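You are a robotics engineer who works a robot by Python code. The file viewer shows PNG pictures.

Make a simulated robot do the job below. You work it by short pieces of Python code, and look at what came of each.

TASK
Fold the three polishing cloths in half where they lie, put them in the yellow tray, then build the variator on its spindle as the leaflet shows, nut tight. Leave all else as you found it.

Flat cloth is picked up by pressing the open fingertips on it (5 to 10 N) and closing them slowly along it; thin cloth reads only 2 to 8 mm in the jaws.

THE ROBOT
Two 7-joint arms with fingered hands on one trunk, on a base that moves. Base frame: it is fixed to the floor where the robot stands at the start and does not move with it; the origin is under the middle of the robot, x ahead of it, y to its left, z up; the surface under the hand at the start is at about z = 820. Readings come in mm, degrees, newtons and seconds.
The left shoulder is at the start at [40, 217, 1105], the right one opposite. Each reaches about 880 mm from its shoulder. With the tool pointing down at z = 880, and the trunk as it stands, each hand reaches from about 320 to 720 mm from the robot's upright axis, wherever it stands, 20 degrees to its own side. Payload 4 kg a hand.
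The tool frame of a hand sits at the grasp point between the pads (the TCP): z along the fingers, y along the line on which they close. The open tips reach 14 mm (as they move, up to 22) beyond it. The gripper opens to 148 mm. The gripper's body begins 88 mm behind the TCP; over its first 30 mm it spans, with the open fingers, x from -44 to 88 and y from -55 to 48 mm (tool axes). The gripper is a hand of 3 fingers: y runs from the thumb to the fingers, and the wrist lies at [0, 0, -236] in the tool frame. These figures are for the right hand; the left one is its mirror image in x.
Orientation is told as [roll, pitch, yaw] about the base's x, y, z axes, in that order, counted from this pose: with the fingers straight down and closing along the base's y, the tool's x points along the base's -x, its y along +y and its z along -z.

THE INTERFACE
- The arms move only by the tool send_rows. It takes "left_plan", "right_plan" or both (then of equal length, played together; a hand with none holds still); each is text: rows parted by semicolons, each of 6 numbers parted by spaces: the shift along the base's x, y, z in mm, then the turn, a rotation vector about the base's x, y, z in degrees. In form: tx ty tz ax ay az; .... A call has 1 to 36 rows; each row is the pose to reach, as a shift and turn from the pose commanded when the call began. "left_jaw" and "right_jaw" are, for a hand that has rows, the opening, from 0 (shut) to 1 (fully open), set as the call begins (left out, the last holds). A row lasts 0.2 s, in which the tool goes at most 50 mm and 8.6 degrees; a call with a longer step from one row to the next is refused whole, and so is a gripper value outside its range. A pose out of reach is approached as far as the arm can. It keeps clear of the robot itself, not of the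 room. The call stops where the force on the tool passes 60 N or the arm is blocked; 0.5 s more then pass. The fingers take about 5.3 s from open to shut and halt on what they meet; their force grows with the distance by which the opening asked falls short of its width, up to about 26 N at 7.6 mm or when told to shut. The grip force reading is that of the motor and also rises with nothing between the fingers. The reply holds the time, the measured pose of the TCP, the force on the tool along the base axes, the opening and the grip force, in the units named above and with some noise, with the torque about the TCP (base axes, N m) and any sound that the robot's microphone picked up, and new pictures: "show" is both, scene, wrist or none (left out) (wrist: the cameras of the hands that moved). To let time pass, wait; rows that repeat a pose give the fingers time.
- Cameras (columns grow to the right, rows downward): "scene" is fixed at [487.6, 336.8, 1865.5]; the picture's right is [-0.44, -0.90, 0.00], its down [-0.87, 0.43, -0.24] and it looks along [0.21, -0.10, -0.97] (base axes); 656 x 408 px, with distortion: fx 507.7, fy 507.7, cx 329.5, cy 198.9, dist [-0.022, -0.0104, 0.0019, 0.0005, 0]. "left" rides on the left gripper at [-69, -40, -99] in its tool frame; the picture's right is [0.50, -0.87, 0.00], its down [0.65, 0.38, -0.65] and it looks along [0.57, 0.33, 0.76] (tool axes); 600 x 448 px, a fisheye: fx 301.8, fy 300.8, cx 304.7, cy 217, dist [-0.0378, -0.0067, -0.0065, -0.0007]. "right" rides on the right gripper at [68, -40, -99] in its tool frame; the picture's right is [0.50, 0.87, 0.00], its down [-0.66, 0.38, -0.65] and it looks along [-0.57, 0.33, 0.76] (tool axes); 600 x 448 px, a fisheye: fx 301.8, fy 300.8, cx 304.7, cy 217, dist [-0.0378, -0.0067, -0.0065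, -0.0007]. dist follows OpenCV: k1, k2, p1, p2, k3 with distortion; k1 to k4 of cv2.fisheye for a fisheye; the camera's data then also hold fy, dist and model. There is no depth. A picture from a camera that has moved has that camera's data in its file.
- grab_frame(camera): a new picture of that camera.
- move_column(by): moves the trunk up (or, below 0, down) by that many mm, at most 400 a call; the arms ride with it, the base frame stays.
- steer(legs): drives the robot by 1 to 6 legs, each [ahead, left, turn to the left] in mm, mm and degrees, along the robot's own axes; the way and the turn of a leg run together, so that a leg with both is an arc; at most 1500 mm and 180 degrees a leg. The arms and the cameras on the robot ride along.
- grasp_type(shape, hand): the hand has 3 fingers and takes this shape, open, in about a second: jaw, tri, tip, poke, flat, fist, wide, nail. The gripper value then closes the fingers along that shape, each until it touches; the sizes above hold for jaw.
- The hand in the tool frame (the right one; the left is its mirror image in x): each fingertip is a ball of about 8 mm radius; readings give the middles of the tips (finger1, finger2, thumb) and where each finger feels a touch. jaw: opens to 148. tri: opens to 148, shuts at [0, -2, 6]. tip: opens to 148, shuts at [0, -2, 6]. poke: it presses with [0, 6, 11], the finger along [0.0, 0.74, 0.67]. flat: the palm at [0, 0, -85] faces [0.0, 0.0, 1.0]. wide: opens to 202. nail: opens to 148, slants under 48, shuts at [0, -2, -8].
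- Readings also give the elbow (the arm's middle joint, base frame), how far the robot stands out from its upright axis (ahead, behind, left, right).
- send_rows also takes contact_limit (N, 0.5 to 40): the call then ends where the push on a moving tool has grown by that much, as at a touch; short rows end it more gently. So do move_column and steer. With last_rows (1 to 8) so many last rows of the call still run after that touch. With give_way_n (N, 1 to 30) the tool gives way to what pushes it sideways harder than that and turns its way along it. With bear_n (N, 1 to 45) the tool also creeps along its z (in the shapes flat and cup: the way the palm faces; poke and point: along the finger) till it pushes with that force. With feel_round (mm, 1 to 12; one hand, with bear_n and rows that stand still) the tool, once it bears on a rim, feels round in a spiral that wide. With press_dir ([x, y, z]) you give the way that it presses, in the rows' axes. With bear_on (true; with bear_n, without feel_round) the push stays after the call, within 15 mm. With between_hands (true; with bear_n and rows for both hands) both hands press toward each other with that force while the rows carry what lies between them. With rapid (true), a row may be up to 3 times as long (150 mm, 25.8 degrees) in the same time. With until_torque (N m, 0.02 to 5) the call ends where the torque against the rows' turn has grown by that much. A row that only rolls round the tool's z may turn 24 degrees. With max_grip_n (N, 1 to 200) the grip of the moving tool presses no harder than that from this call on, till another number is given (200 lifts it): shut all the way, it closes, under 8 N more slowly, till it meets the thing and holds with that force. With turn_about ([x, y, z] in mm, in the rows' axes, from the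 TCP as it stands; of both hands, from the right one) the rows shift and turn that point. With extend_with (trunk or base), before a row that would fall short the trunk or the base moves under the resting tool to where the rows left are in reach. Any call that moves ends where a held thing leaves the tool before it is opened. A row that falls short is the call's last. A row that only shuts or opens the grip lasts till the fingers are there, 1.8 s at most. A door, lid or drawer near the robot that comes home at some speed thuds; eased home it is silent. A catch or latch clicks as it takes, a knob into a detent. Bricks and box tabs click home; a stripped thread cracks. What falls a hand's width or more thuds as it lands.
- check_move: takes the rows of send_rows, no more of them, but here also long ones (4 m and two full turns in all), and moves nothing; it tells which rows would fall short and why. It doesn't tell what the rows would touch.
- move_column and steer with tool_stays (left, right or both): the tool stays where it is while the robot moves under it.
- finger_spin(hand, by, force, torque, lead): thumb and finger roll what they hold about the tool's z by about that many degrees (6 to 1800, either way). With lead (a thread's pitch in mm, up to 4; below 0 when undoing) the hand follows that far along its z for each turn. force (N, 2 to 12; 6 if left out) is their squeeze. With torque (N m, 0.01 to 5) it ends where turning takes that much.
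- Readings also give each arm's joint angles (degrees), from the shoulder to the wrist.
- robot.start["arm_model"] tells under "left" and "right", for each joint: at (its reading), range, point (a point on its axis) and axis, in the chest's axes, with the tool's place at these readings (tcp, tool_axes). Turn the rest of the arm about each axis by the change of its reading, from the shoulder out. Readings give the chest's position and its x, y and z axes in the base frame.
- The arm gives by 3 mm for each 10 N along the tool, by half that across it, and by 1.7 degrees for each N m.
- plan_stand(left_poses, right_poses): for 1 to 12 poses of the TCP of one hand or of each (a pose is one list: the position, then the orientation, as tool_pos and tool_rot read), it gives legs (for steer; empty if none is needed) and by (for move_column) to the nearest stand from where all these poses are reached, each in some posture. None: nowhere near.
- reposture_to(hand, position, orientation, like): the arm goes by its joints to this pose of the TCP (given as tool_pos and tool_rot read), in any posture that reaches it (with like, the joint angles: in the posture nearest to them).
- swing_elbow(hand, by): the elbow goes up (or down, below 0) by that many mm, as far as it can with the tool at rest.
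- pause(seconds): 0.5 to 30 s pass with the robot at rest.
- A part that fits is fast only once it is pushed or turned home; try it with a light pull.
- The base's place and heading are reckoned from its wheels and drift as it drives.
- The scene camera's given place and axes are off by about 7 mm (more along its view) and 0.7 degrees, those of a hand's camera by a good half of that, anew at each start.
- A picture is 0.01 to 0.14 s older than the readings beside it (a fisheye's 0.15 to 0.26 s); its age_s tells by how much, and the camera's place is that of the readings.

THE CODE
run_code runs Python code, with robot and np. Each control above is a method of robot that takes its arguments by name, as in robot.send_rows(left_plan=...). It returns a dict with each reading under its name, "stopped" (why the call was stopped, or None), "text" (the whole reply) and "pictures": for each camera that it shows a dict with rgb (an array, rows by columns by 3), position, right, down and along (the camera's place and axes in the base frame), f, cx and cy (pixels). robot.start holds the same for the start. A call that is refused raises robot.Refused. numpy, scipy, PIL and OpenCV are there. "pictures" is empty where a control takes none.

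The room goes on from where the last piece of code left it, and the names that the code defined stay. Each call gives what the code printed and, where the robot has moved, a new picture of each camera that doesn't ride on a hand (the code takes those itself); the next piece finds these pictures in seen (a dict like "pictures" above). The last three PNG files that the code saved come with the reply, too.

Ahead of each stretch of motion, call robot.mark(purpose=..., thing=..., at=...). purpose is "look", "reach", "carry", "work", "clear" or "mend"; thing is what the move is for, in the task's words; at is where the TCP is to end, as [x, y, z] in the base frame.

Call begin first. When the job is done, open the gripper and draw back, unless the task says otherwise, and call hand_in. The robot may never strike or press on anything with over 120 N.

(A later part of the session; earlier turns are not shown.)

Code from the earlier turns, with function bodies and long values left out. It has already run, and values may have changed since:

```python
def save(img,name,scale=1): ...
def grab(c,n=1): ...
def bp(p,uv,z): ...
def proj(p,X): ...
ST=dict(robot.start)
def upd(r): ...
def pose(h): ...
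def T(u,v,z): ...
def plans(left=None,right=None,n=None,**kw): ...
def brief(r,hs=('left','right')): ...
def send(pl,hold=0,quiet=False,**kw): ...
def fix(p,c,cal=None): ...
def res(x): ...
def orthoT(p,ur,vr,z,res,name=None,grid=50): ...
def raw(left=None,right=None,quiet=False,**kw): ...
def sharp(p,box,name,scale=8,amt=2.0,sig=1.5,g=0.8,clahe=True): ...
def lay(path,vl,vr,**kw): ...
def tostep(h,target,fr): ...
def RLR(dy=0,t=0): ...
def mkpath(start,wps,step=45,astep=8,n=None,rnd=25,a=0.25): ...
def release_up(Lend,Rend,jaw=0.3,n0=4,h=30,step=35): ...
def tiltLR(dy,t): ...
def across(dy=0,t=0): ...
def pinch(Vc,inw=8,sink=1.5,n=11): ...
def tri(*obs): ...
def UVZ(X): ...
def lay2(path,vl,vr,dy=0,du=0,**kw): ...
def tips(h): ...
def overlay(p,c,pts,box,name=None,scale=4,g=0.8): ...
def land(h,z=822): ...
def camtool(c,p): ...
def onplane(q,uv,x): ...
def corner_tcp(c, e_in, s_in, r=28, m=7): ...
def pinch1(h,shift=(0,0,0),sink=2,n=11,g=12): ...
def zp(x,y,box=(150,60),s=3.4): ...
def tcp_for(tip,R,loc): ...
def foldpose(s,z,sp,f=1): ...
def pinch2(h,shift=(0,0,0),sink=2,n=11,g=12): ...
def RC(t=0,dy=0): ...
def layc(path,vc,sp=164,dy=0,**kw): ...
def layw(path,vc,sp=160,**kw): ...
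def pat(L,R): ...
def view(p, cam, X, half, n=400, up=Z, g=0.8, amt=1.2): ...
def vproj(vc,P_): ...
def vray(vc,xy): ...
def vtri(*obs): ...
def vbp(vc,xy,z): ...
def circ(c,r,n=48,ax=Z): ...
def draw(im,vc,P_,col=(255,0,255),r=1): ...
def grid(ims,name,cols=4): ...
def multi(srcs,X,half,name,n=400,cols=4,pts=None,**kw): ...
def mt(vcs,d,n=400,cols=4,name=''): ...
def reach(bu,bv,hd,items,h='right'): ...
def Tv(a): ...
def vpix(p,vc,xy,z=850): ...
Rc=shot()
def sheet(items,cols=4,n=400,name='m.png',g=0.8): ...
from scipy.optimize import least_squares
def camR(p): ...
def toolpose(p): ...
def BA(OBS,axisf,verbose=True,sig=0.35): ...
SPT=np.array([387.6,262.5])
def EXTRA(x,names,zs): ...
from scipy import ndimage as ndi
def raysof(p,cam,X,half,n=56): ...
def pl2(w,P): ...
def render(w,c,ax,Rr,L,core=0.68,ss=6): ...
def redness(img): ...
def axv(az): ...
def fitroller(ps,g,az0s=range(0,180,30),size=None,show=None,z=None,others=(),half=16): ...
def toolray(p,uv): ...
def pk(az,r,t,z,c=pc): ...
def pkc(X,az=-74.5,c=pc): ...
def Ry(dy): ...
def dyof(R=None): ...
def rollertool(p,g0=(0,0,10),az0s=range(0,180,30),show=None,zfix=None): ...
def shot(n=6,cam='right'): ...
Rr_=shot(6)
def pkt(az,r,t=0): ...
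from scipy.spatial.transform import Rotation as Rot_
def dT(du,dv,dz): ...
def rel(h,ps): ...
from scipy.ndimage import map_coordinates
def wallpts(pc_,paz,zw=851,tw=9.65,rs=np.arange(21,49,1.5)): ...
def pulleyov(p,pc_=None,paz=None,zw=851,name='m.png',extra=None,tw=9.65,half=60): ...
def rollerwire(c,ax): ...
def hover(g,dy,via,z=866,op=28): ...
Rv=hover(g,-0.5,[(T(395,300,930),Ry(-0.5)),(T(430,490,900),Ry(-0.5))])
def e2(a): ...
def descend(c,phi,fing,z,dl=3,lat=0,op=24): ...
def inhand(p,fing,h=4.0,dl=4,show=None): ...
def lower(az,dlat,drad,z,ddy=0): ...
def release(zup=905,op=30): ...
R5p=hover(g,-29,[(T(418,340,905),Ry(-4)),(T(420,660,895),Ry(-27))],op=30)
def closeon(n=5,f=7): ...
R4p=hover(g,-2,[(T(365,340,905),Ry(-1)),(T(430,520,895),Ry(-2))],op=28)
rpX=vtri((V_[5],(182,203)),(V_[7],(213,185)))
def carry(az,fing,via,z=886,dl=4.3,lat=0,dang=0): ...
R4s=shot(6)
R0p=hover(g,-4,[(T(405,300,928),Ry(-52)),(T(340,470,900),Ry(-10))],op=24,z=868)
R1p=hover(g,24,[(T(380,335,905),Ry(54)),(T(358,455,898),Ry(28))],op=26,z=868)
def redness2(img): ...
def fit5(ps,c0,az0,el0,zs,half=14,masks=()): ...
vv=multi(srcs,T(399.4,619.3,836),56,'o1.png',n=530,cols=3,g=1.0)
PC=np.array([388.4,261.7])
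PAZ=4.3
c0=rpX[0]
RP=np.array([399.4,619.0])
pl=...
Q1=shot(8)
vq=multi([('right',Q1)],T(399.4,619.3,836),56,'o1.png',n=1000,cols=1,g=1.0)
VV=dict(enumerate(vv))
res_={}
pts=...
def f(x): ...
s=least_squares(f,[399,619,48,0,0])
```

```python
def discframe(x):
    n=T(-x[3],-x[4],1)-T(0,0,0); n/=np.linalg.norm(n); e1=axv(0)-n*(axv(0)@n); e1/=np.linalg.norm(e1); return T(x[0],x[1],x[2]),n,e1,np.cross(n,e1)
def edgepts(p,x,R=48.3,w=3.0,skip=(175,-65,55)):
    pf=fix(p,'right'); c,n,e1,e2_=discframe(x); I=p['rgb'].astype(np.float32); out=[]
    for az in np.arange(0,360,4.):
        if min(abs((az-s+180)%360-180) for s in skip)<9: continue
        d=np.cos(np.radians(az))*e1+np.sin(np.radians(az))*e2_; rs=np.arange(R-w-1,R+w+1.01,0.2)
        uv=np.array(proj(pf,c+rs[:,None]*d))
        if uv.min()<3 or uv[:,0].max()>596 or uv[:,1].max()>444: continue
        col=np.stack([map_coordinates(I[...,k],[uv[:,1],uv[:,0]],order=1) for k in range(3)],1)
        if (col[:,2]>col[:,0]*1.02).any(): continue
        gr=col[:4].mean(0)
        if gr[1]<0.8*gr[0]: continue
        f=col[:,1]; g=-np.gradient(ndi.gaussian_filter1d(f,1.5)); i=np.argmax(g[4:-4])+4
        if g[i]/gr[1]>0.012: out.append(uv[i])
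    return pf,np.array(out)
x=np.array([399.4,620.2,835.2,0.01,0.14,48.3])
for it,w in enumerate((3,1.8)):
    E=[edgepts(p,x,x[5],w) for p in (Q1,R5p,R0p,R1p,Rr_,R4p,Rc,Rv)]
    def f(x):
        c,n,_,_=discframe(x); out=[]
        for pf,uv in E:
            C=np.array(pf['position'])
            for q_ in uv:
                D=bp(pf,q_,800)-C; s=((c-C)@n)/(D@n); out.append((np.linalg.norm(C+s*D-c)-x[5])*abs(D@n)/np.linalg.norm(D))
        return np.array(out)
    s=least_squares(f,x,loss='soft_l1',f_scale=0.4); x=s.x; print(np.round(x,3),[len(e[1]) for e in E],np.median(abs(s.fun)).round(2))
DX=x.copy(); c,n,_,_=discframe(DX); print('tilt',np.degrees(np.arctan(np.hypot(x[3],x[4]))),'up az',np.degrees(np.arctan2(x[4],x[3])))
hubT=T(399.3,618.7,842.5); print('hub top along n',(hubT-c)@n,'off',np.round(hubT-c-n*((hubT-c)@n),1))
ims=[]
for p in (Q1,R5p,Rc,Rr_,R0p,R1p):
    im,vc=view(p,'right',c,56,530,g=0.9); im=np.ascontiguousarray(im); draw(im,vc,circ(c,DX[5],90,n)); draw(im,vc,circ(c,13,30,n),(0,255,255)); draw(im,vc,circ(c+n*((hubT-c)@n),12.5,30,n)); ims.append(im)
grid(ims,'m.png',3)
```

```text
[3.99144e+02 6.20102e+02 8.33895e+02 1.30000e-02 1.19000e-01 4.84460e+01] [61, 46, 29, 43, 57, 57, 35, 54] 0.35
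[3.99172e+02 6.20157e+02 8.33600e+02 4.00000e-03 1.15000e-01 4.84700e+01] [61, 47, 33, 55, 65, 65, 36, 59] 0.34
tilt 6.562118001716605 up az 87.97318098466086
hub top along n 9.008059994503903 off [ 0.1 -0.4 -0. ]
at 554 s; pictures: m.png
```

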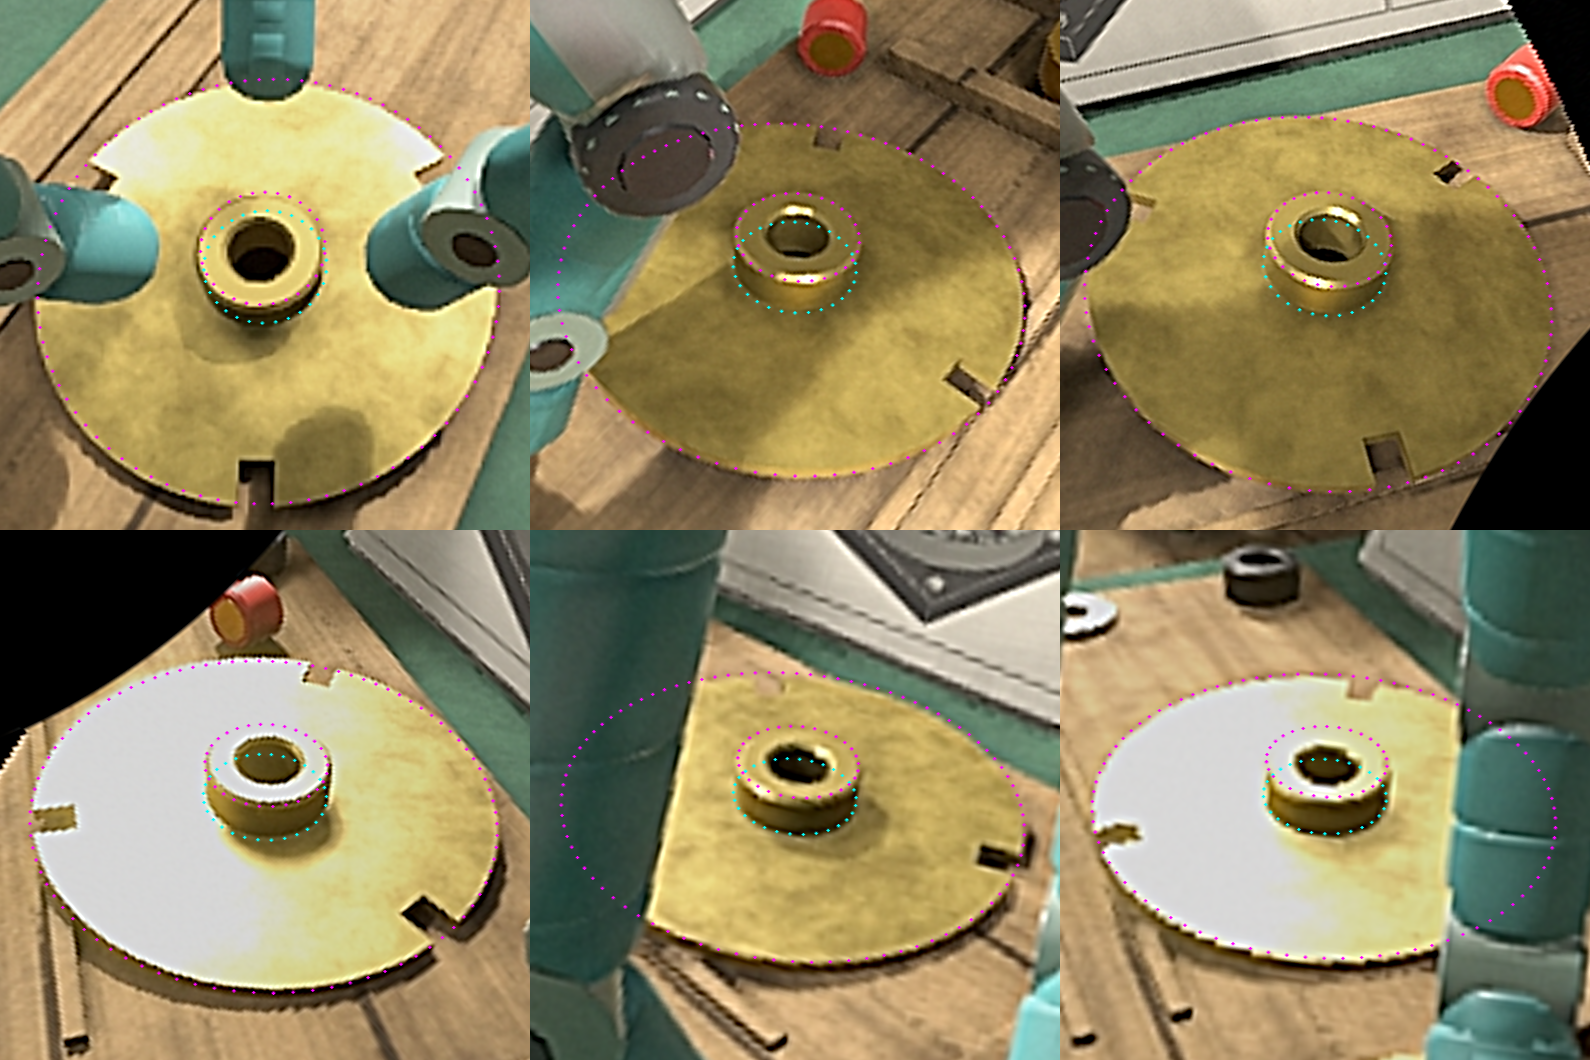

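```python
cD,nD,_,_=discframe(DX); cD=cD+np.array(dT(-0.5,-0.2,2.3))
Rtl=Rot_.from_rotvec(np.radians(6.56)*axv(-2)).as_matrix()@Ry(85); print(Rtl[:,2],nD)
pl=plans(right=[(cD+nD*26,Rtl),(cD+nD*11.5,Rtl)],step=4)
r=send(pl,contact_limit=5,right_jaw=33/148)
print(UVZ(pose('right')[0]),(pose('right')[0]-cD)@nD,r['right_fingertips'])
Q2=shot(6); save(Q2['rgb'][60:330,150:460],'r.png',3); print(ST['right_ft_force'],ST['right_touch'])
```

```text
[ 0.01846221  0.11274197 -0.99345276] [-0.01852093 -0.11276955  0.99344854]
t 556.3 stopped stopped in row 8 (right hand): the force on the tool changed by as much as was asked; the commanded pose now lies on the row's line, as far along as the tool got
  right [879.4, 510.3, 851.5] [0.5, -6.3, 77.5] F [0.2, 0.1, 1.3] T [-0.06, 0.02, 0.03] open 33.5 grip 0.0 q [77.2, 50.2, -71.6, 84.3, -132.8, 112.0, 30.5]
  extra {'right_touch': [[20.4, 11.3, 14.8], None, [-5.1, -26.6, 15.1]], "right joints allow a turn about the tool's z of": [160.0, -210.0], 'stopped in row 8 (right hand)': "the force on the tool changed by as much as was asked; the commanded pose now lies on the row's line, as far along as the tool got"}
[398.4 617.9 851.5] 15.733685430722652 [[21.1, 11.9, 5.6], [-20.6, 12.2, 5.8], [-0.2, -25.5, 6.0]]
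[0.7, 0.2, 1.2] [[20.2, 12.0, 15.3], None, [-5.5, -26.6, 15.2]]
at 557 s; pictures: scene, r.png
```

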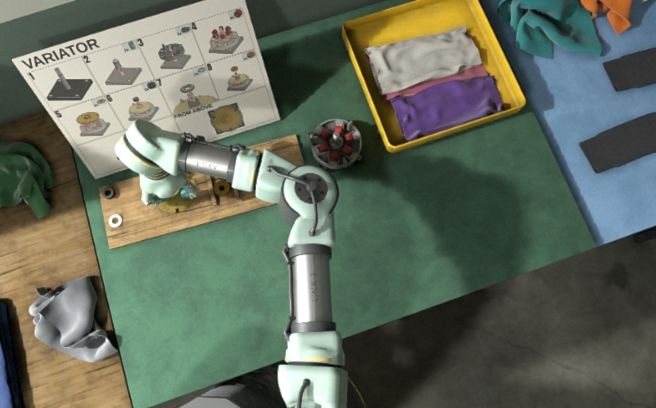

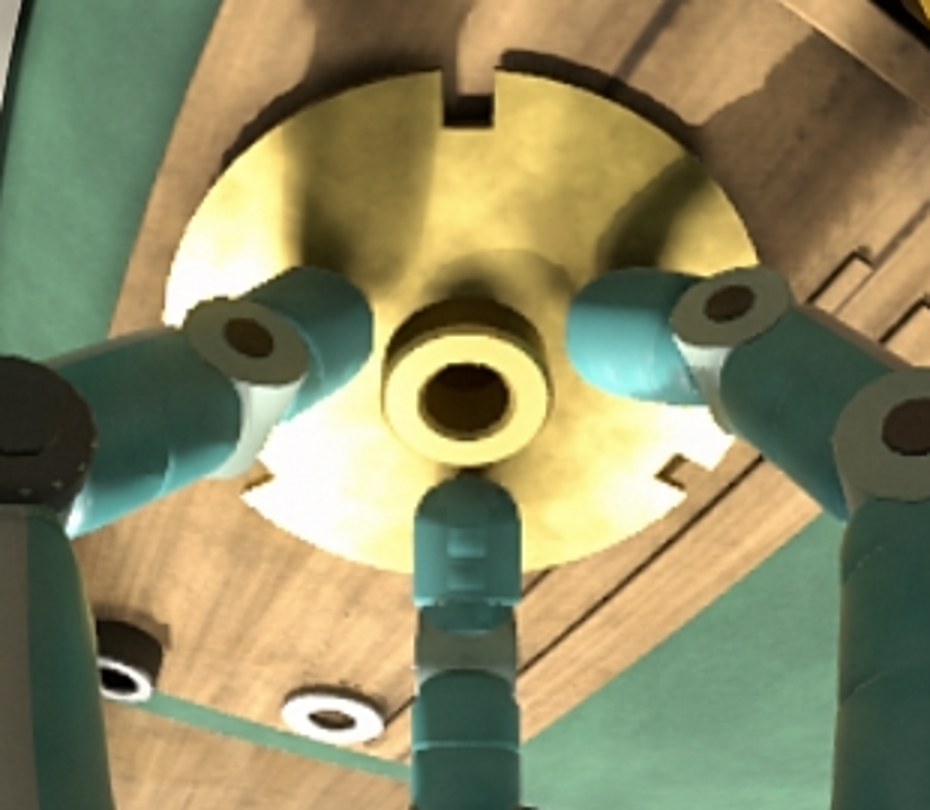

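```python
dn=tuple(-nD*3.0)
r=raw(right=[tuple(-nD*1.0),tuple(-nD*2.2),dn,dn],right_jaw=27.5/148); print(r['right_fingertips'])
r=raw(right=[(0,0,0)]*3,right_jaw=0,max_grip_n=13); print(r['right_fingertips'])
Q3=shot(6); print(ST['right_ft_force'],ST['right_touch'])
robot.mark(purpose='carry',thing='ramp plate',at=list(map(float,T(SPT[0],SPT[1],880))))
r=raw(right=[tuple(nD*z) for z in (2,5,9)]); print(r['right_fingertips'])
Q4=shot(6); print(ST['right_ft_force'],ST['right_touch'])
save(np.hstack([Q3['rgb'][60:290,190:420],Q4['rgb'][60:290,190:420]]),'r.png',3.4)
```

```text
t 558.0 stopped None
  right [879.6, 510.6, 850.0] [0.4, -6.4, 77.5] F [-0.9, -1.2, 3.6] T [-0.02, 0.15, 0.0] open 28.7 grip 4.4 q [77.0, 50.0, -71.5, 84.0, -132.8, 111.7, 30.5]
  extra {'right_touch': [[10.4, 7.0, 5.6], [-10.0, 6.4, 4.7], [-0.4, -15.7, 8.8]], "right joints allow a turn about the tool's z of": [160.0, -210.0]}
[[16.0, 9.0, 5.2], [-16.5, 8.5, 3.8], [-0.2, -19.7, 3.7]]
t 558.9 stopped None
  right [879.5, 510.6, 850.1] [0.4, -6.4, 77.5] F [-0.6, -0.8, 3.2] T [-0.03, 0.03, 0.0] open 27.6 grip 13.2 q [77.0, 50.1, -71.5, 84.2, -132.8, 111.7, 30.5]
  extra {'left_mean force': [2.75, 4.74, 1.96], 'right_mean force': [-0.71, -1.02, 3.34], 'right_touch': [[10.7, 6.6, 5.5], [-9.9, 7.3, 6.2], [-0.2, -13.2, 6.4]], "right joints allow a turn about the tool's z of": [160.0, -210.0]}
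[[15.5, 9.3, 4.7], [-14.7, 9.1, 4.4], [-0.5, -17.9, 3.5]]
[-0.4, -0.7, 3.2] [[10.7, 6.5, 6.2], [-10.2, 6.5, 5.8], [-0.3, -13.1, 5.3]]
t 560.9 stopped stopped in row 3 (right hand): the held thing left the tool; the commanded pose is now the measured one
  right [879.4, 509.8, 857.3] [0.5, -6.4, 77.5] F [1.4, -0.3, -0.3] T [0.02, 0.08, 0.03] open 22.3 grip 0.0 q [77.9, 50.3, -71.7, 84.4, -132.7, 112.6, 30.2]
  extra {'right_touch': [None, None, [-1.0, -15.0, 11.6]], "right joints allow a turn about the tool's z of": [160.0, -210.0], 'stopped in row 3 (right hand)': 'the held thing left the tool; the commanded pose is now the measured one'}
[[10.0, 5.8, 3.4], [-11.3, 6.1, 3.0], [-0.2, -15.6, 4.2]]
[-0.1, -0.6, 4.0] [[8.8, 3.6, 14.9], [-8.7, 2.1, 14.7], None]
at 562 s; pictures: scene, r.png
```

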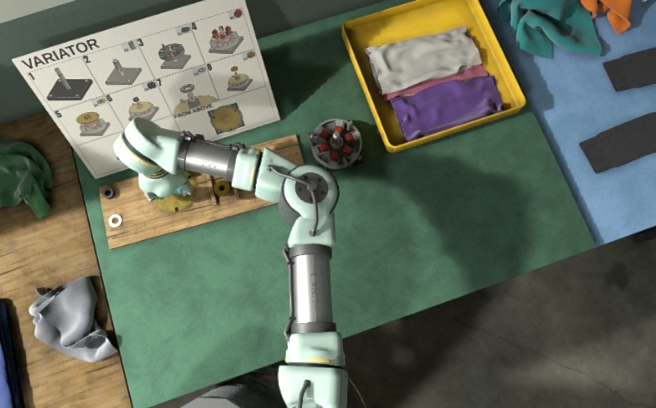

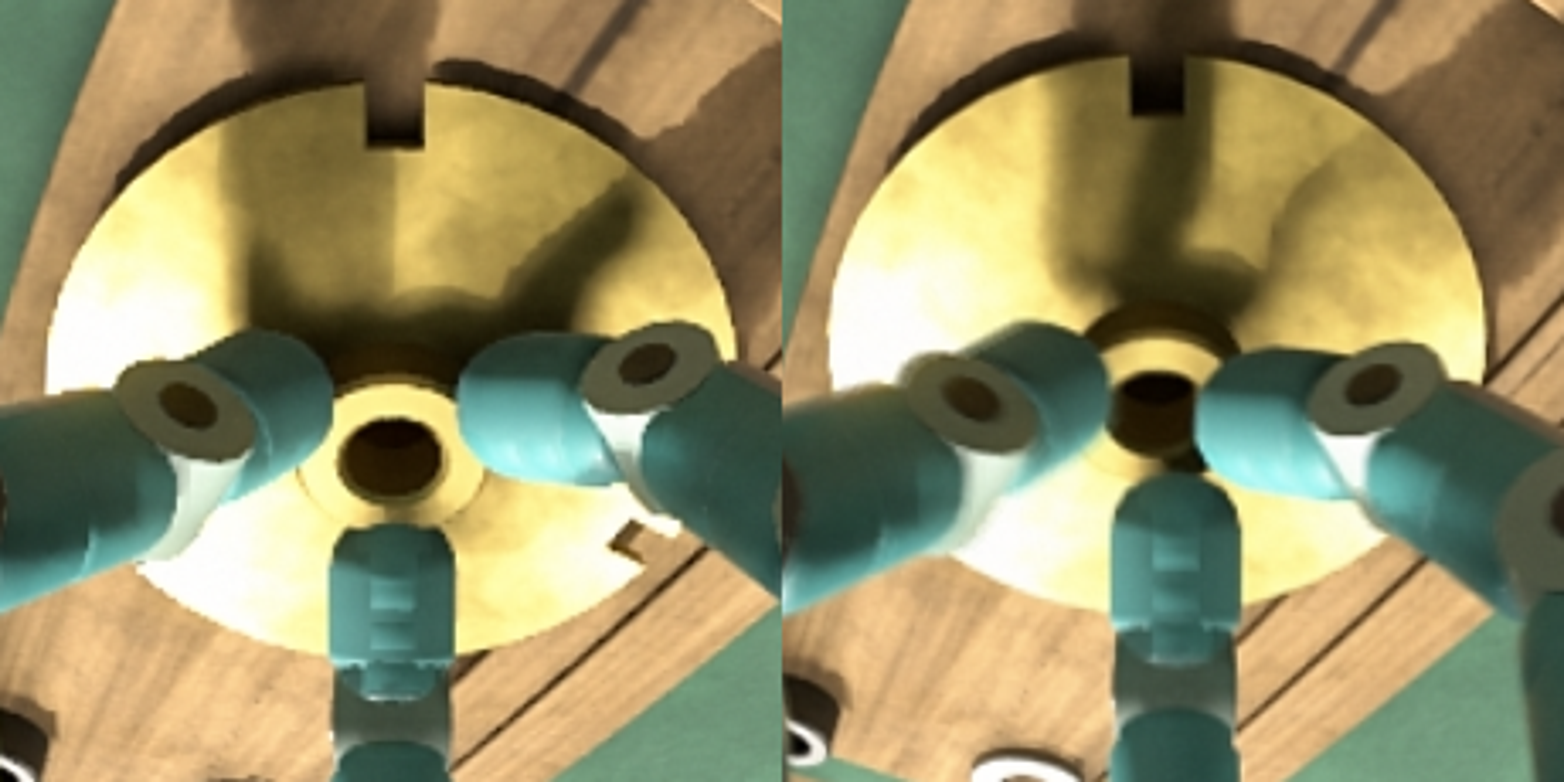

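```python
robot.mark(purpose='mend',thing='ramp plate',at=list(map(float,cD+nD*42)))
r=raw(right=[tuple(nD*z) for z in (4,12,21)],right_jaw=40/148)
r=robot.grasp_type(shape='nail',hand='right'); upd(r); brief(r,('right',)); print(r['right_fingertips'],r['right_shape'])
r=raw(right=[(0,0,0)]*3,right_jaw=38/148); print(r['right_fingertips'])
Q5=shot(6); save(Q5['rgb'],'r.png',1.6); print(ST['right_fingertips'],ST['right_opening'])
```

```text
t 563.4 stopped None
  right [878.9, 506.7, 877.8] [0.5, -6.4, 77.5] F [0.2, 0.2, -0.9] T [-0.02, 0.05, 0.0] open 39.6 grip 0.1 q [80.6, 50.8, -72.3, 84.7, -132.3, 115.0, 29.1]
  extra {"right joints allow a turn about the tool's z of": [160.0, -210.0]}
t 564.3 stopped None
  right [879.0, 506.4, 877.5] [0.5, -6.4, 77.5] F [-0.2, 0.1, -1.2] T [0.02, -0.02, 0.0] open 139.3 grip 0.0 q [80.6, 50.8, -72.3, 84.6, -132.3, 115.0, 29.1]
[[69.1, 40.6, 7.4], [-69.9, 40.0, 6.6], [-0.3, -81.3, 6.0]] nail
t 567.5 stopped None
  right [879.0, 506.5, 877.5] [0.5, -6.4, 77.5] F [0.2, 0.2, -0.9] T [-0.01, 0.05, 0.01] open 38.6 grip 0.1 q [80.6, 50.8, -72.3, 84.6, -132.3, 115.0, 29.1]
  extra {'left_mean force': [2.8, 3.83, 2.35], 'right_mean force': [0.13, 0.08, -1.14], "right joints allow a turn about the tool's z of": [160.0, -210.0]}
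[[23.1, 13.6, -7.7], [-22.7, 14.4, -8.1], [-0.2, -27.2, -8.2]]
[[23.1, 13.6, -7.7], [-22.7, 14.4, -8.1], [-0.2, -27.2, -8.2]] 38.6
at 568 s; pictures: scene, r.png
```

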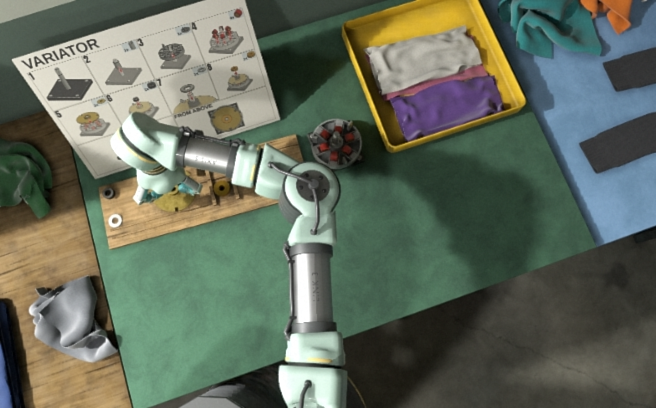

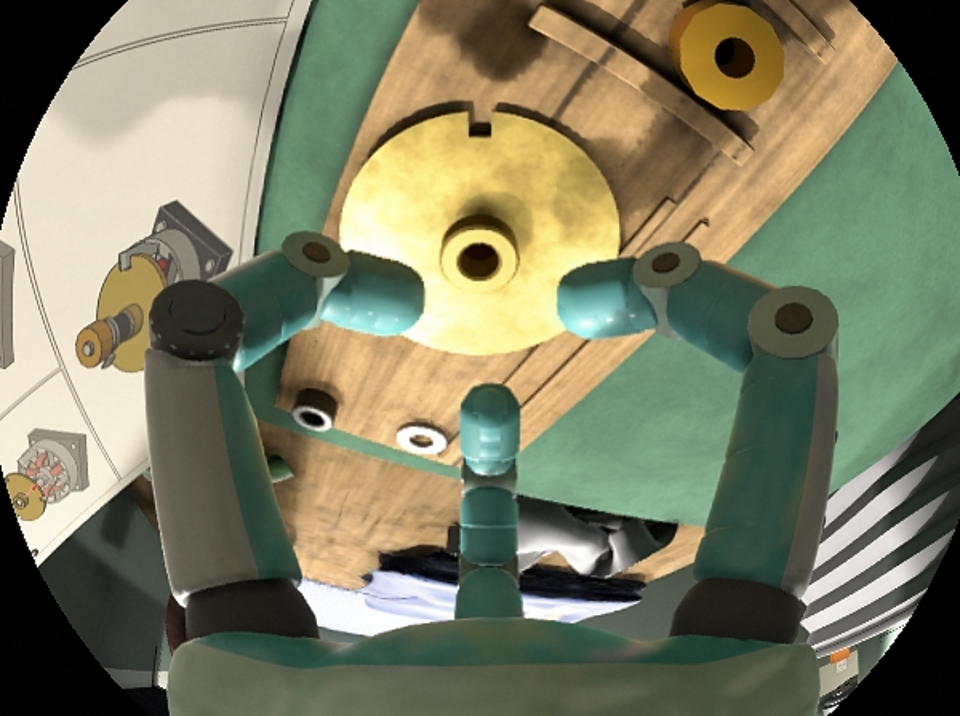

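```python
def fitdisc(ps,x0,free=(0,1,3,4),ws=(4,2),skip=(175,-65,55)):
    x=np.array(x0,float); free=list(free)
    for w in ws:
        E=[edgepts(p,x,x[5],w,skip) for p in ps]
        def f(y):
            xx=x.copy(); xx[free]=y; c,n,_,_=discframe(xx); out=[]
            for pf,uv in E:
                C=np.array(pf['position'])
                for q_ in uv:
                    D=bp(pf,q_,800)-C; s=((c-C)@n)/(D@n); out.append((np.linalg.norm(C+s*D-c)-xx[5])*abs(D@n)/np.linalg.norm(D))
            return np.array(out)
        s=least_squares(f,x[free],loss='soft_l1',f_scale=0.3); x[free]=s.x
    print(np.round(x,3),[len(e[1]) for e in E],np.median(abs(s.fun)).round(2)); return x
for p in (Q1,Q2,Q3,Q4,Q5): xx=fitdisc([p],DX)
c,n,_,_=discframe(xx)
im,vc=view(Q5,'right',c,56,900,g=0.9); im=np.ascontiguousarray(im); draw(im,vc,circ(c,DX[5],90,n)); draw(im,vc,circ(c+n*9,12.5,30,n)); save(im,'m.png')
print(UVZ(pose('right')[0]),UVZ(toolpose(Q5)[0]))
save(Q5['rgb'][130:310,170:440],'r.png',4)
```

```text
[3.98712e+02 6.19269e+02 8.33600e+02 1.10000e-02 1.09000e-01 4.84700e+01] [62] 0.04
[3.98559e+02 6.19883e+02 8.33600e+02 1.20000e-02 1.12000e-01 4.84700e+01] [54] 0.04
[3.98812e+02 6.20031e+02 8.33600e+02 1.40000e-02 1.13000e-01 4.84700e+01] [56] 0.03
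[4.01147e+02 6.20633e+02 8.33600e+02 1.30000e-02 1.21000e-01 4.84700e+01] [59] 0.03
[4.01600e+02 6.20324e+02 8.33600e+02 1.30000e-02 1.11000e-01 4.84700e+01] [62] 0.05
[398.5 614.1 877.5] [398.8 613.5 877.3]
at 568 s; pictures: m.png, r.png
```

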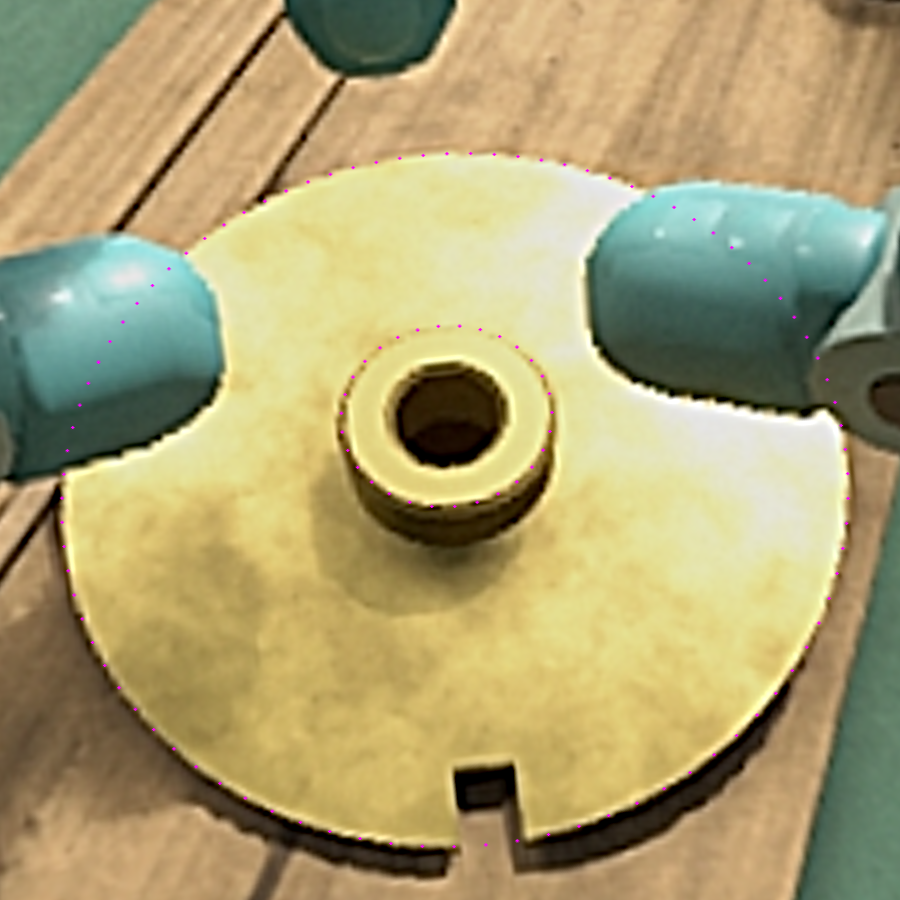

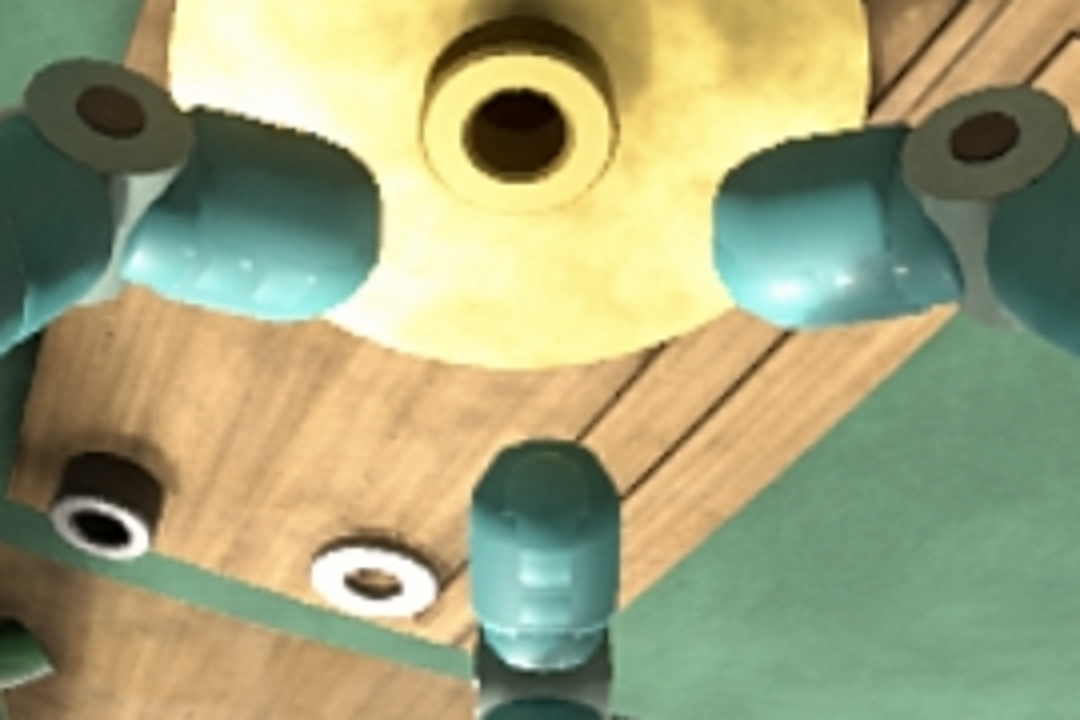

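```python
cD,nD,_,_=discframe(xx); cD=cD+np.array([0,0,2.5])
robot.mark(purpose='reach',thing='ramp plate',at=list(map(float,cD)))
pl=plans(right=[(cD+nD*20,Rtl),(cD+nD*6,Rtl)],step=8)
r=send(pl,right_jaw=35/148)
r=raw(right=[tuple(-nD*z) for z in (2,4,6,7.5,9,10.5)],contact_limit=4)
print(UVZ(pose('right')[0]),(pose('right')[0]-cD)@nD,r['right_fingertips'])
Q6=shot(6); save(Q6['rgb'][100:330,170:440],'r.png',3.5); print(ST['right_ft_force'],ST['right_touch'])
```

```text
t 569.6 stopped None
  right [882.8, 511.5, 842.6] [0.5, -6.4, 77.5] F [0.0, 0.3, -0.1] T [-0.04, -0.01, 0.02] open 34.2 grip 0.0 q [76.5, 49.6, -71.8, 83.1, -132.6, 110.6, 30.4]
  extra {"right joints allow a turn about the tool's z of": [160.0, -210.0]}
t 571.4 stopped stopped in row 6 (right hand): the force on the tool changed by as much as was asked; the commanded pose now lies on the row's line, as far along as the tool got
  right [882.9, 512.6, 836.6] [0.4, -6.4, 77.5] F [0.5, -0.2, 1.8] T [0.08, 0.06, 0.0] open 34.7 grip 0.0 q [75.8, 49.5, -71.7, 83.0, -132.7, 109.8, 30.8]
  extra {'right_touch': [None, [-19.0, 9.0, 0.1], [0.0, -24.6, 0.1]], "right joints allow a turn about the tool's z of": [160.0, -210.0], 'stopped in row 6 (right hand)': "the force on the tool changed by as much as was asked; the commanded pose now lies on the row's line, as far along as the tool got"}
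[401.6 620.6 836.6] 0.46344473009315396 [[22.3, 13.4, -7.9], [-22.2, 12.8, -8.4], [-0.1, -25.5, -7.9]]
[0.2, 0.0, 2.3] [None, [-19.1, 9.0, 0.1], [-0.3, -25.6, 0.1]]
at 572 s; pictures: scene, r.png
```

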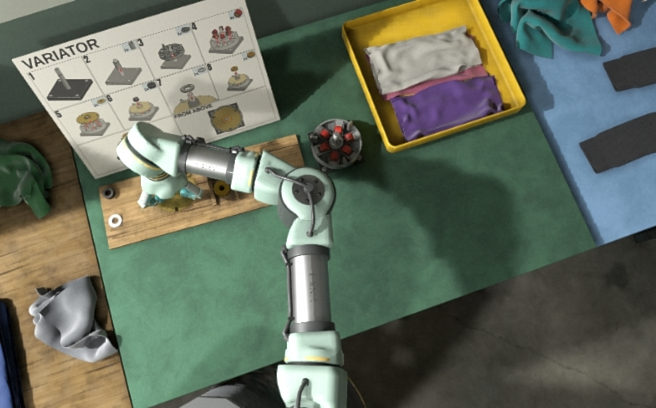

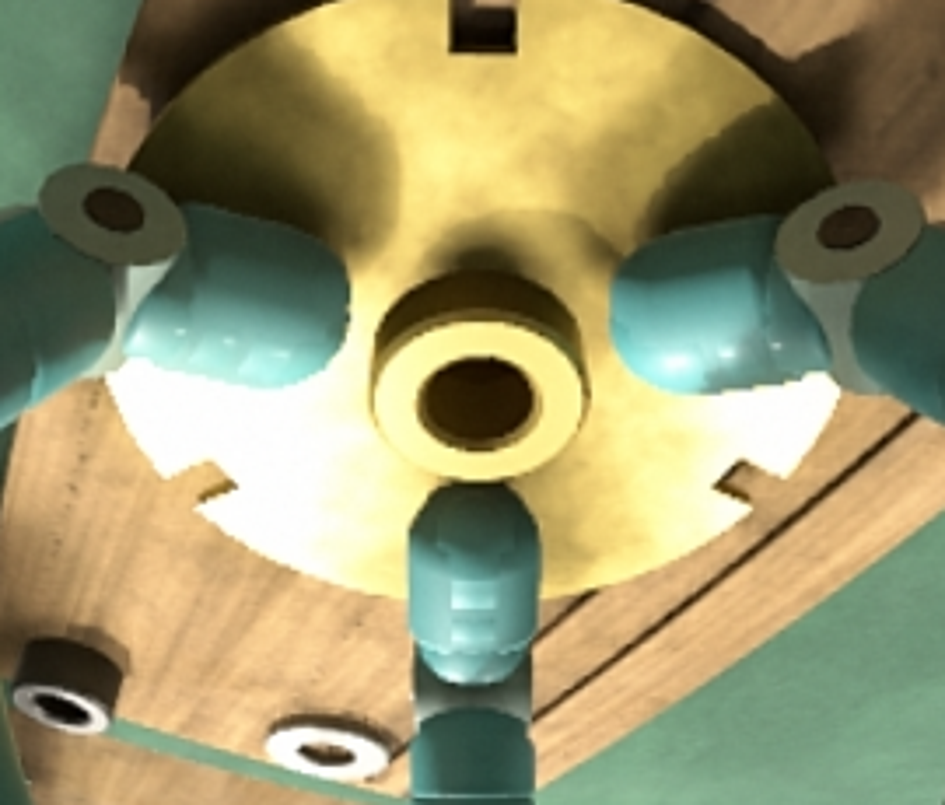

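```python
r=raw(right=[(0,0,0)]*5,right_jaw=0,max_grip_n=10,bear_n=4); print(r['right_fingertips'],(pose('right')[0]-cD)@nD)
Q7=shot(6); save(Q7['rgb'][100:330,170:440],'r.png',3.5); print(ST['right_ft_force'],ST['right_touch'],ST['right_fingertips'],ST['right_grip_force'])
```

```text
t 574.7 stopped None
  right [882.6, 512.9, 835.0] [0.4, -6.4, 77.5] F [-1.9, -0.8, 3.1] T [0.02, 0.02, 0.0] open 23.4 grip 9.6 q [75.5, 49.4, -71.7, 82.8, -132.6, 109.6, 30.8]
  extra {'left_mean force': [2.53, 4.23, 2.24], 'right_mean force': [-0.82, -0.4, 4.06], 'right_touch': [[12.7, 6.8, -8.5], [-10.3, 7.4, -6.6], [0.8, -13.7, -8.4]], "right joints allow a turn about the tool's z of": [160.0, -210.0]}
[[16.3, 8.1, -9.3], [-14.8, 8.8, -10.5], [0.0, -18.7, -9.0]] -1.1507663427187258
[-2.2, -0.7, 2.7] [[12.8, 6.9, -8.2], [-11.2, 7.5, -6.3], [0.3, -14.1, -8.6]] [[16.3, 8.1, -9.3], [-14.8, 8.8, -10.5], [0.0, -18.7, -9.0]] 9.5
at 575 s; pictures: scene, r.png
```

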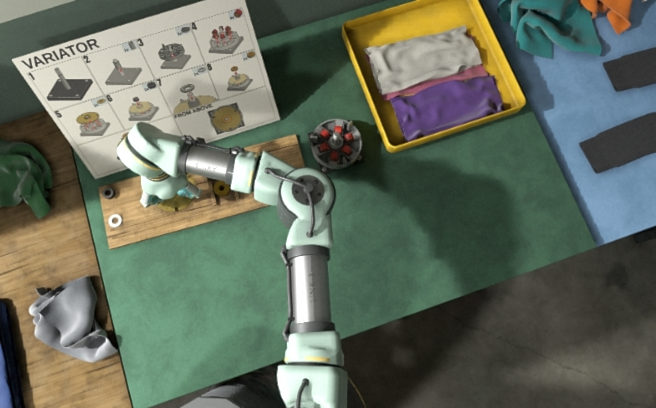

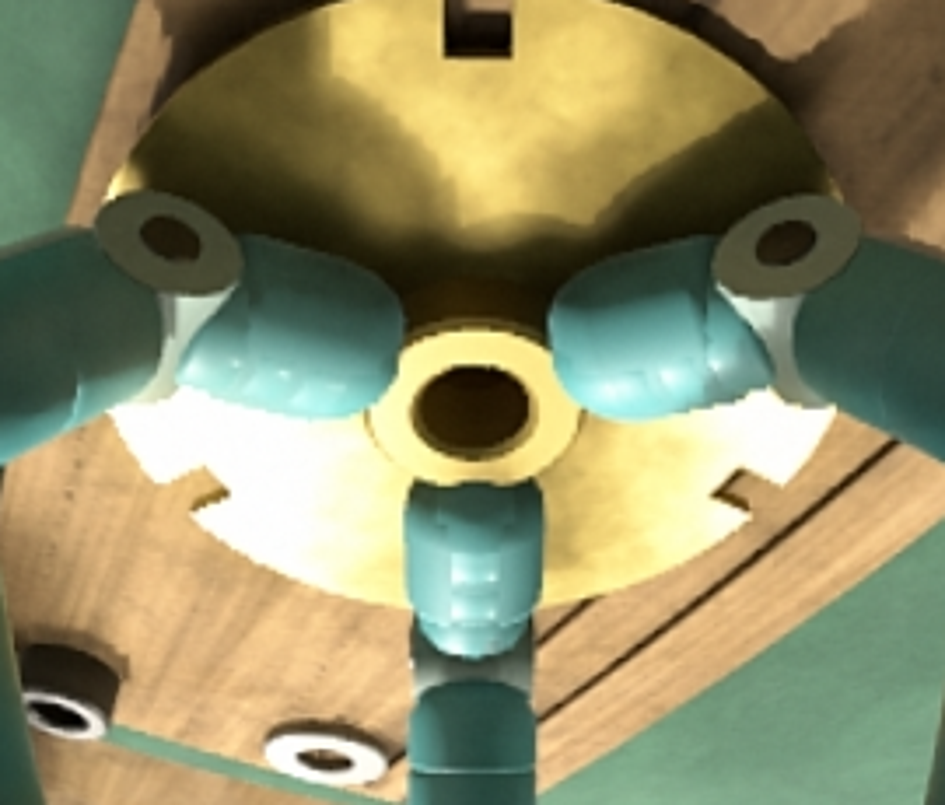

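```python
robot.mark(purpose='carry',thing='ramp plate',at=list(map(float,T(SPT[0],SPT[1],866))))
r=raw(right=[tuple(nD*z) for z in (2,4,7,10)]); print(r['right_fingertips'])
Q8=shot(6); print(ST['right_ft_force'],ST['right_touch'],ST['right_opening'],ST['right_grip_force'])
save(np.hstack([Q7['rgb'][60:290,190:420],Q8['rgb'][60:290,190:420]]),'r.png',3.4)
```

```text
t 576.6 stopped None
  right [882.8, 511.5, 842.5] [0.5, -6.4, 77.5] F [0.4, 0.4, -2.6] T [-0.05, 0.07, -0.01] open 22.7 grip 9.5 q [76.6, 49.7, -71.9, 83.2, -132.5, 110.5, 30.5]
  extra {'right_touch': [[11.6, 6.6, -9.2], [-10.1, 7.1, -9.0], [0.3, -12.7, -9.4]], "right joints allow a turn about the tool's z of": [160.0, -210.0]}
[[16.3, 8.1, -9.3], [-15.0, 9.2, -8.7], [0.0, -18.7, -9.0]]
[0.0, 0.5, -2.5] [[11.1, 6.7, -9.3], [-10.5, 7.6, -9.0], [0.4, -12.4, -8.6]] 22.7 9.8
at 577 s; pictures: scene, r.png
```

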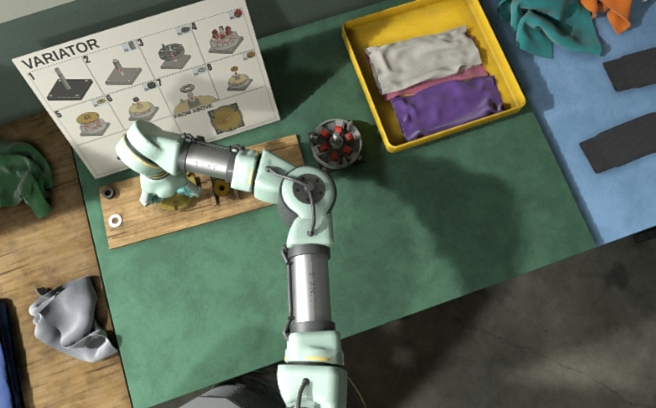

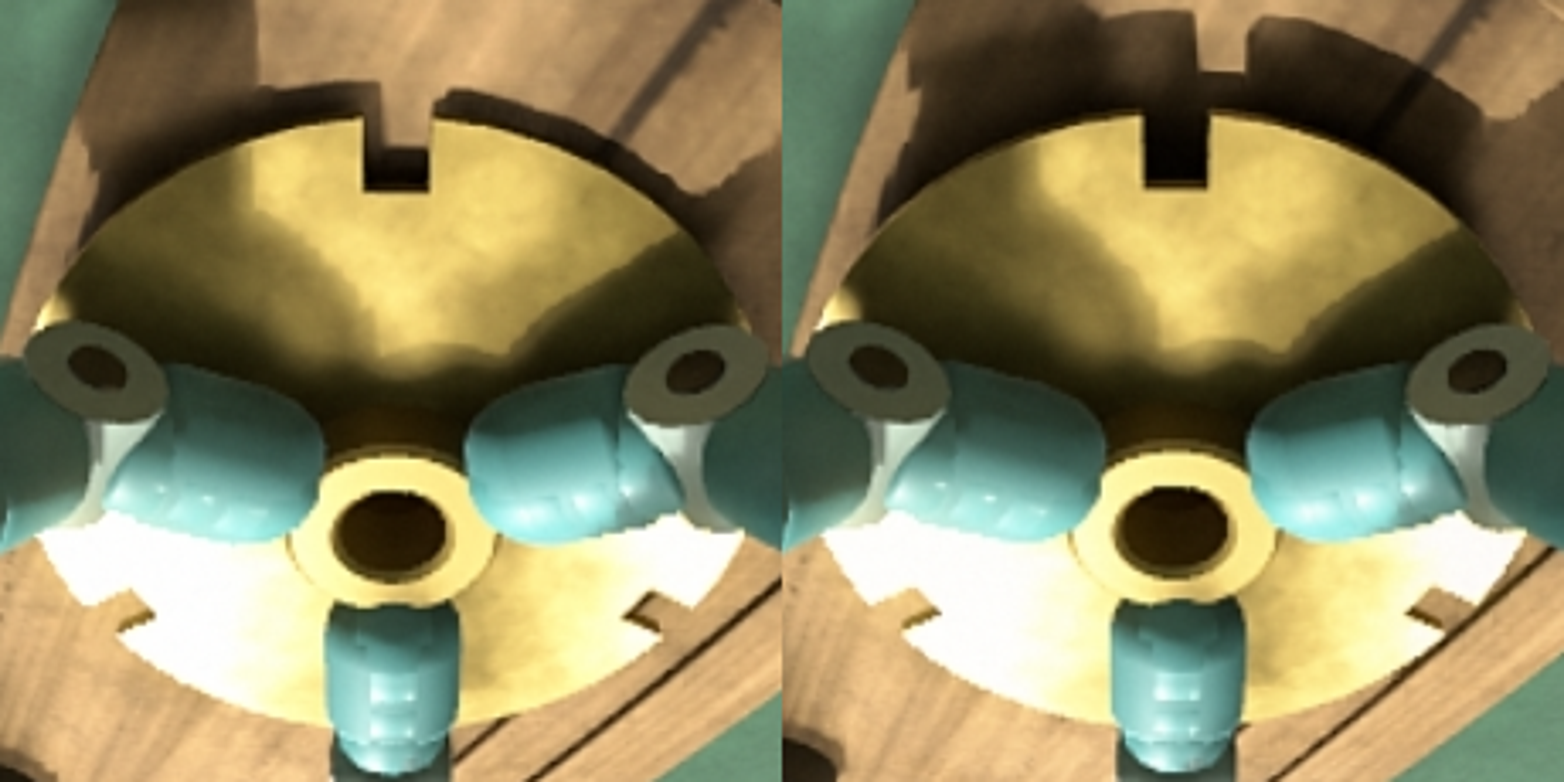

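```python
def disctool(p,free=(0,1,2,3,4),skip=None,z0=-0.5):
    P,Rw=toolpose(p); c=UVZ(P+Rw@np.array([0,0,z0]))-np.array([0,0,2.3]); n=-Rw[:,2]; nu=np.array([n@axv(0),n@axv(90),n[2]])
    x0=[c[0],c[1],c[2],-nu[0]/nu[2],-nu[1]/nu[2],48.47]; d=dyof(Rw)
    x=fitdisc([p],x0,free=free,ws=(3,1.5),skip=(d-150,d-30,d+90)); c,n,_,_=discframe(x)
    print('  in tool: c',np.round(Rw.T@(c-P),2),'n',np.round(np.degrees(Rw.T@n)[:2],2)); return x
x8=disctool(Q8)
r=robot.pause(seconds=2); upd(r); Q9=grab('right',6); print(r.get('right_touch'),r['right_opening'],r['right_mean force'])
x9=disctool(Q9)
```

```text
[4.02587e+02 6.18762e+02 8.41255e+02 1.00000e-03 1.09000e-01 4.84700e+01] [50] 0.06
  in tool: c [-0.   -0.45  1.27] n [-0.25 -0.04]
[[11.3, 6.9, -9.1], [-10.0, 6.7, -9.2], [0.0, -13.0, -8.9]] 22.7 [-0.09, 0.29, -2.77]
[4.02522e+02 6.18856e+02 8.41287e+02 3.00000e-03 1.10000e-01 4.84700e+01] [50] 0.1
  in tool: c [ 0.   -0.4   1.24] n [-0.23  0.08]
at 579 s; pictures: scene
```

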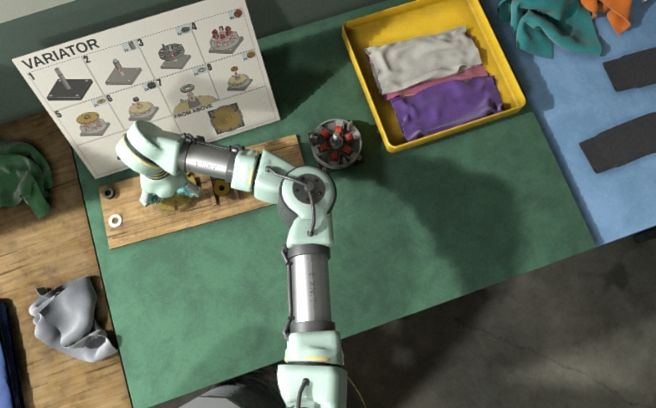

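```python
def onplane(p,uv,c,n):
    pf=fix(p,'right'); C=np.array(pf['position']); D=bp(pf,uv,800)-C; return C+((c-C)@n)/(D@n)*D
c,n,_,_=discframe(x9); P_,Rw=toolpose(Q9)
X=onplane(Q9,(305.5,114.6),c,n); d=Rw.T@(X-c); print(d)
dv=Ry(0)@d; nz=np.degrees(np.arctan2(dv@axv(90),dv@axv(0))); print('notch az at dy=0',nz)
dyP=(-60+PAZ)-nz; print(dyP)
off=Ry(dyP)@(Rw.T@(c-P_)); offuv=np.array([off@axv(0),off@axv(90)]); print(offuv)
tg=SPT-offuv
p0=pose('right')[0]
pl=plans(right=[(p0+nD*25,Rtl),(T(400,590,900),Ry(86)),(T(394,420,930),Ry(90)),(T(tg[0],tg[1]+20,934),Ry(dyP)),(T(tg[0],tg[1],932),Ry(dyP))],step=24)
r=send(pl)
Q10=shot(8); save(Q10['rgb'],'r.png',1.6); print(UVZ(pose('right')[0]),dyof(),ST['right_ft_force']); x10=disctool(Q10)
```

```text
[ 34.72075784 -20.26804668  -0.16638619]
notch az at dy=0 -149.72599477805235
94.02599477805235
[0.40081984 0.02394639]
t 584.1 stopped None
  right [823.2, 158.9, 931.6] [0.0, -0.1, 86.6] F [-0.1, 0.1, -2.3] T [-0.03, -0.02, -0.01] open 22.5 grip 10.4 q [97.4, 84.7, -85.5, 78.4, -136.6, 126.8, -25.9]
  extra {'right_touch': [[11.4, 6.2, -9.0], [-9.3, 6.7, -9.3], [0.0, -14.0, -9.2]], "right joints allow a turn about the tool's z of": [200.0, -140.0]}
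[387.  263.1 932.4] 93.89982546698621 [0.1, 0.3, -2.4]
[ 3.88637e+02  2.62894e+02  9.31003e+02 -1.90000e-02 -1.80000e-02
  4.84700e+01] [31] 0.14
  in tool: c [-0.22 -1.34  1.22] n [-1.21 -1.25]
at 585 s; pictures: scene, r.png
```

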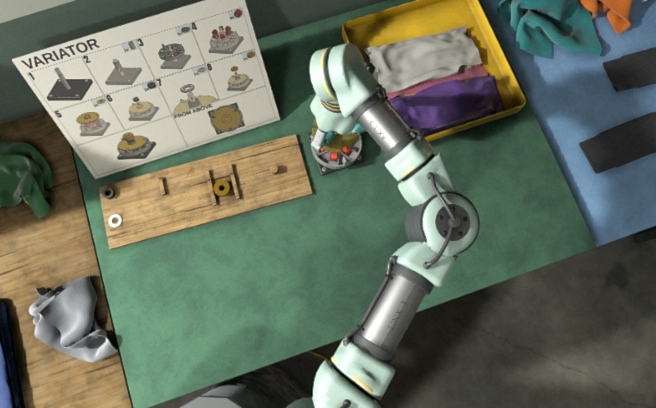

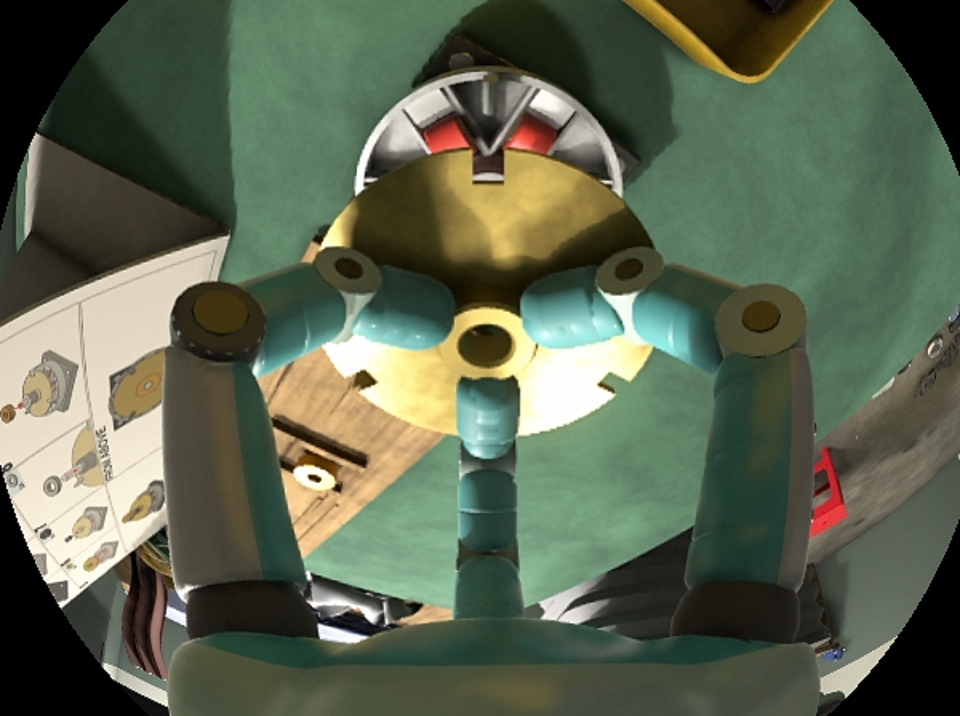

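```python
P_,Rw=toolpose(Q10)
lug=np.array([T(*(PC+r_*e2(-60+PAZ)+t*e2(30+PAZ)),871) for r_ in np.arange(40,53,1.5) for t in (-1.5,1.5)])
bolts=np.vstack([circ(T(427.6,223.2,831),4.8,20),circ(T(346.6,222.3,831),4.8,20)])
pulleyov(Q10,extra=np.vstack([lug,bolts]),half=70)
print(UVZ(P_))
save(np.hstack([Q9['rgb'][80:290,190:420],Q10['rgb'][80:290,190:420]]),'r.png',3.4)
```

```text
[387.3 262.6 932.2]
at 585 s; pictures: m.png, r.png
```

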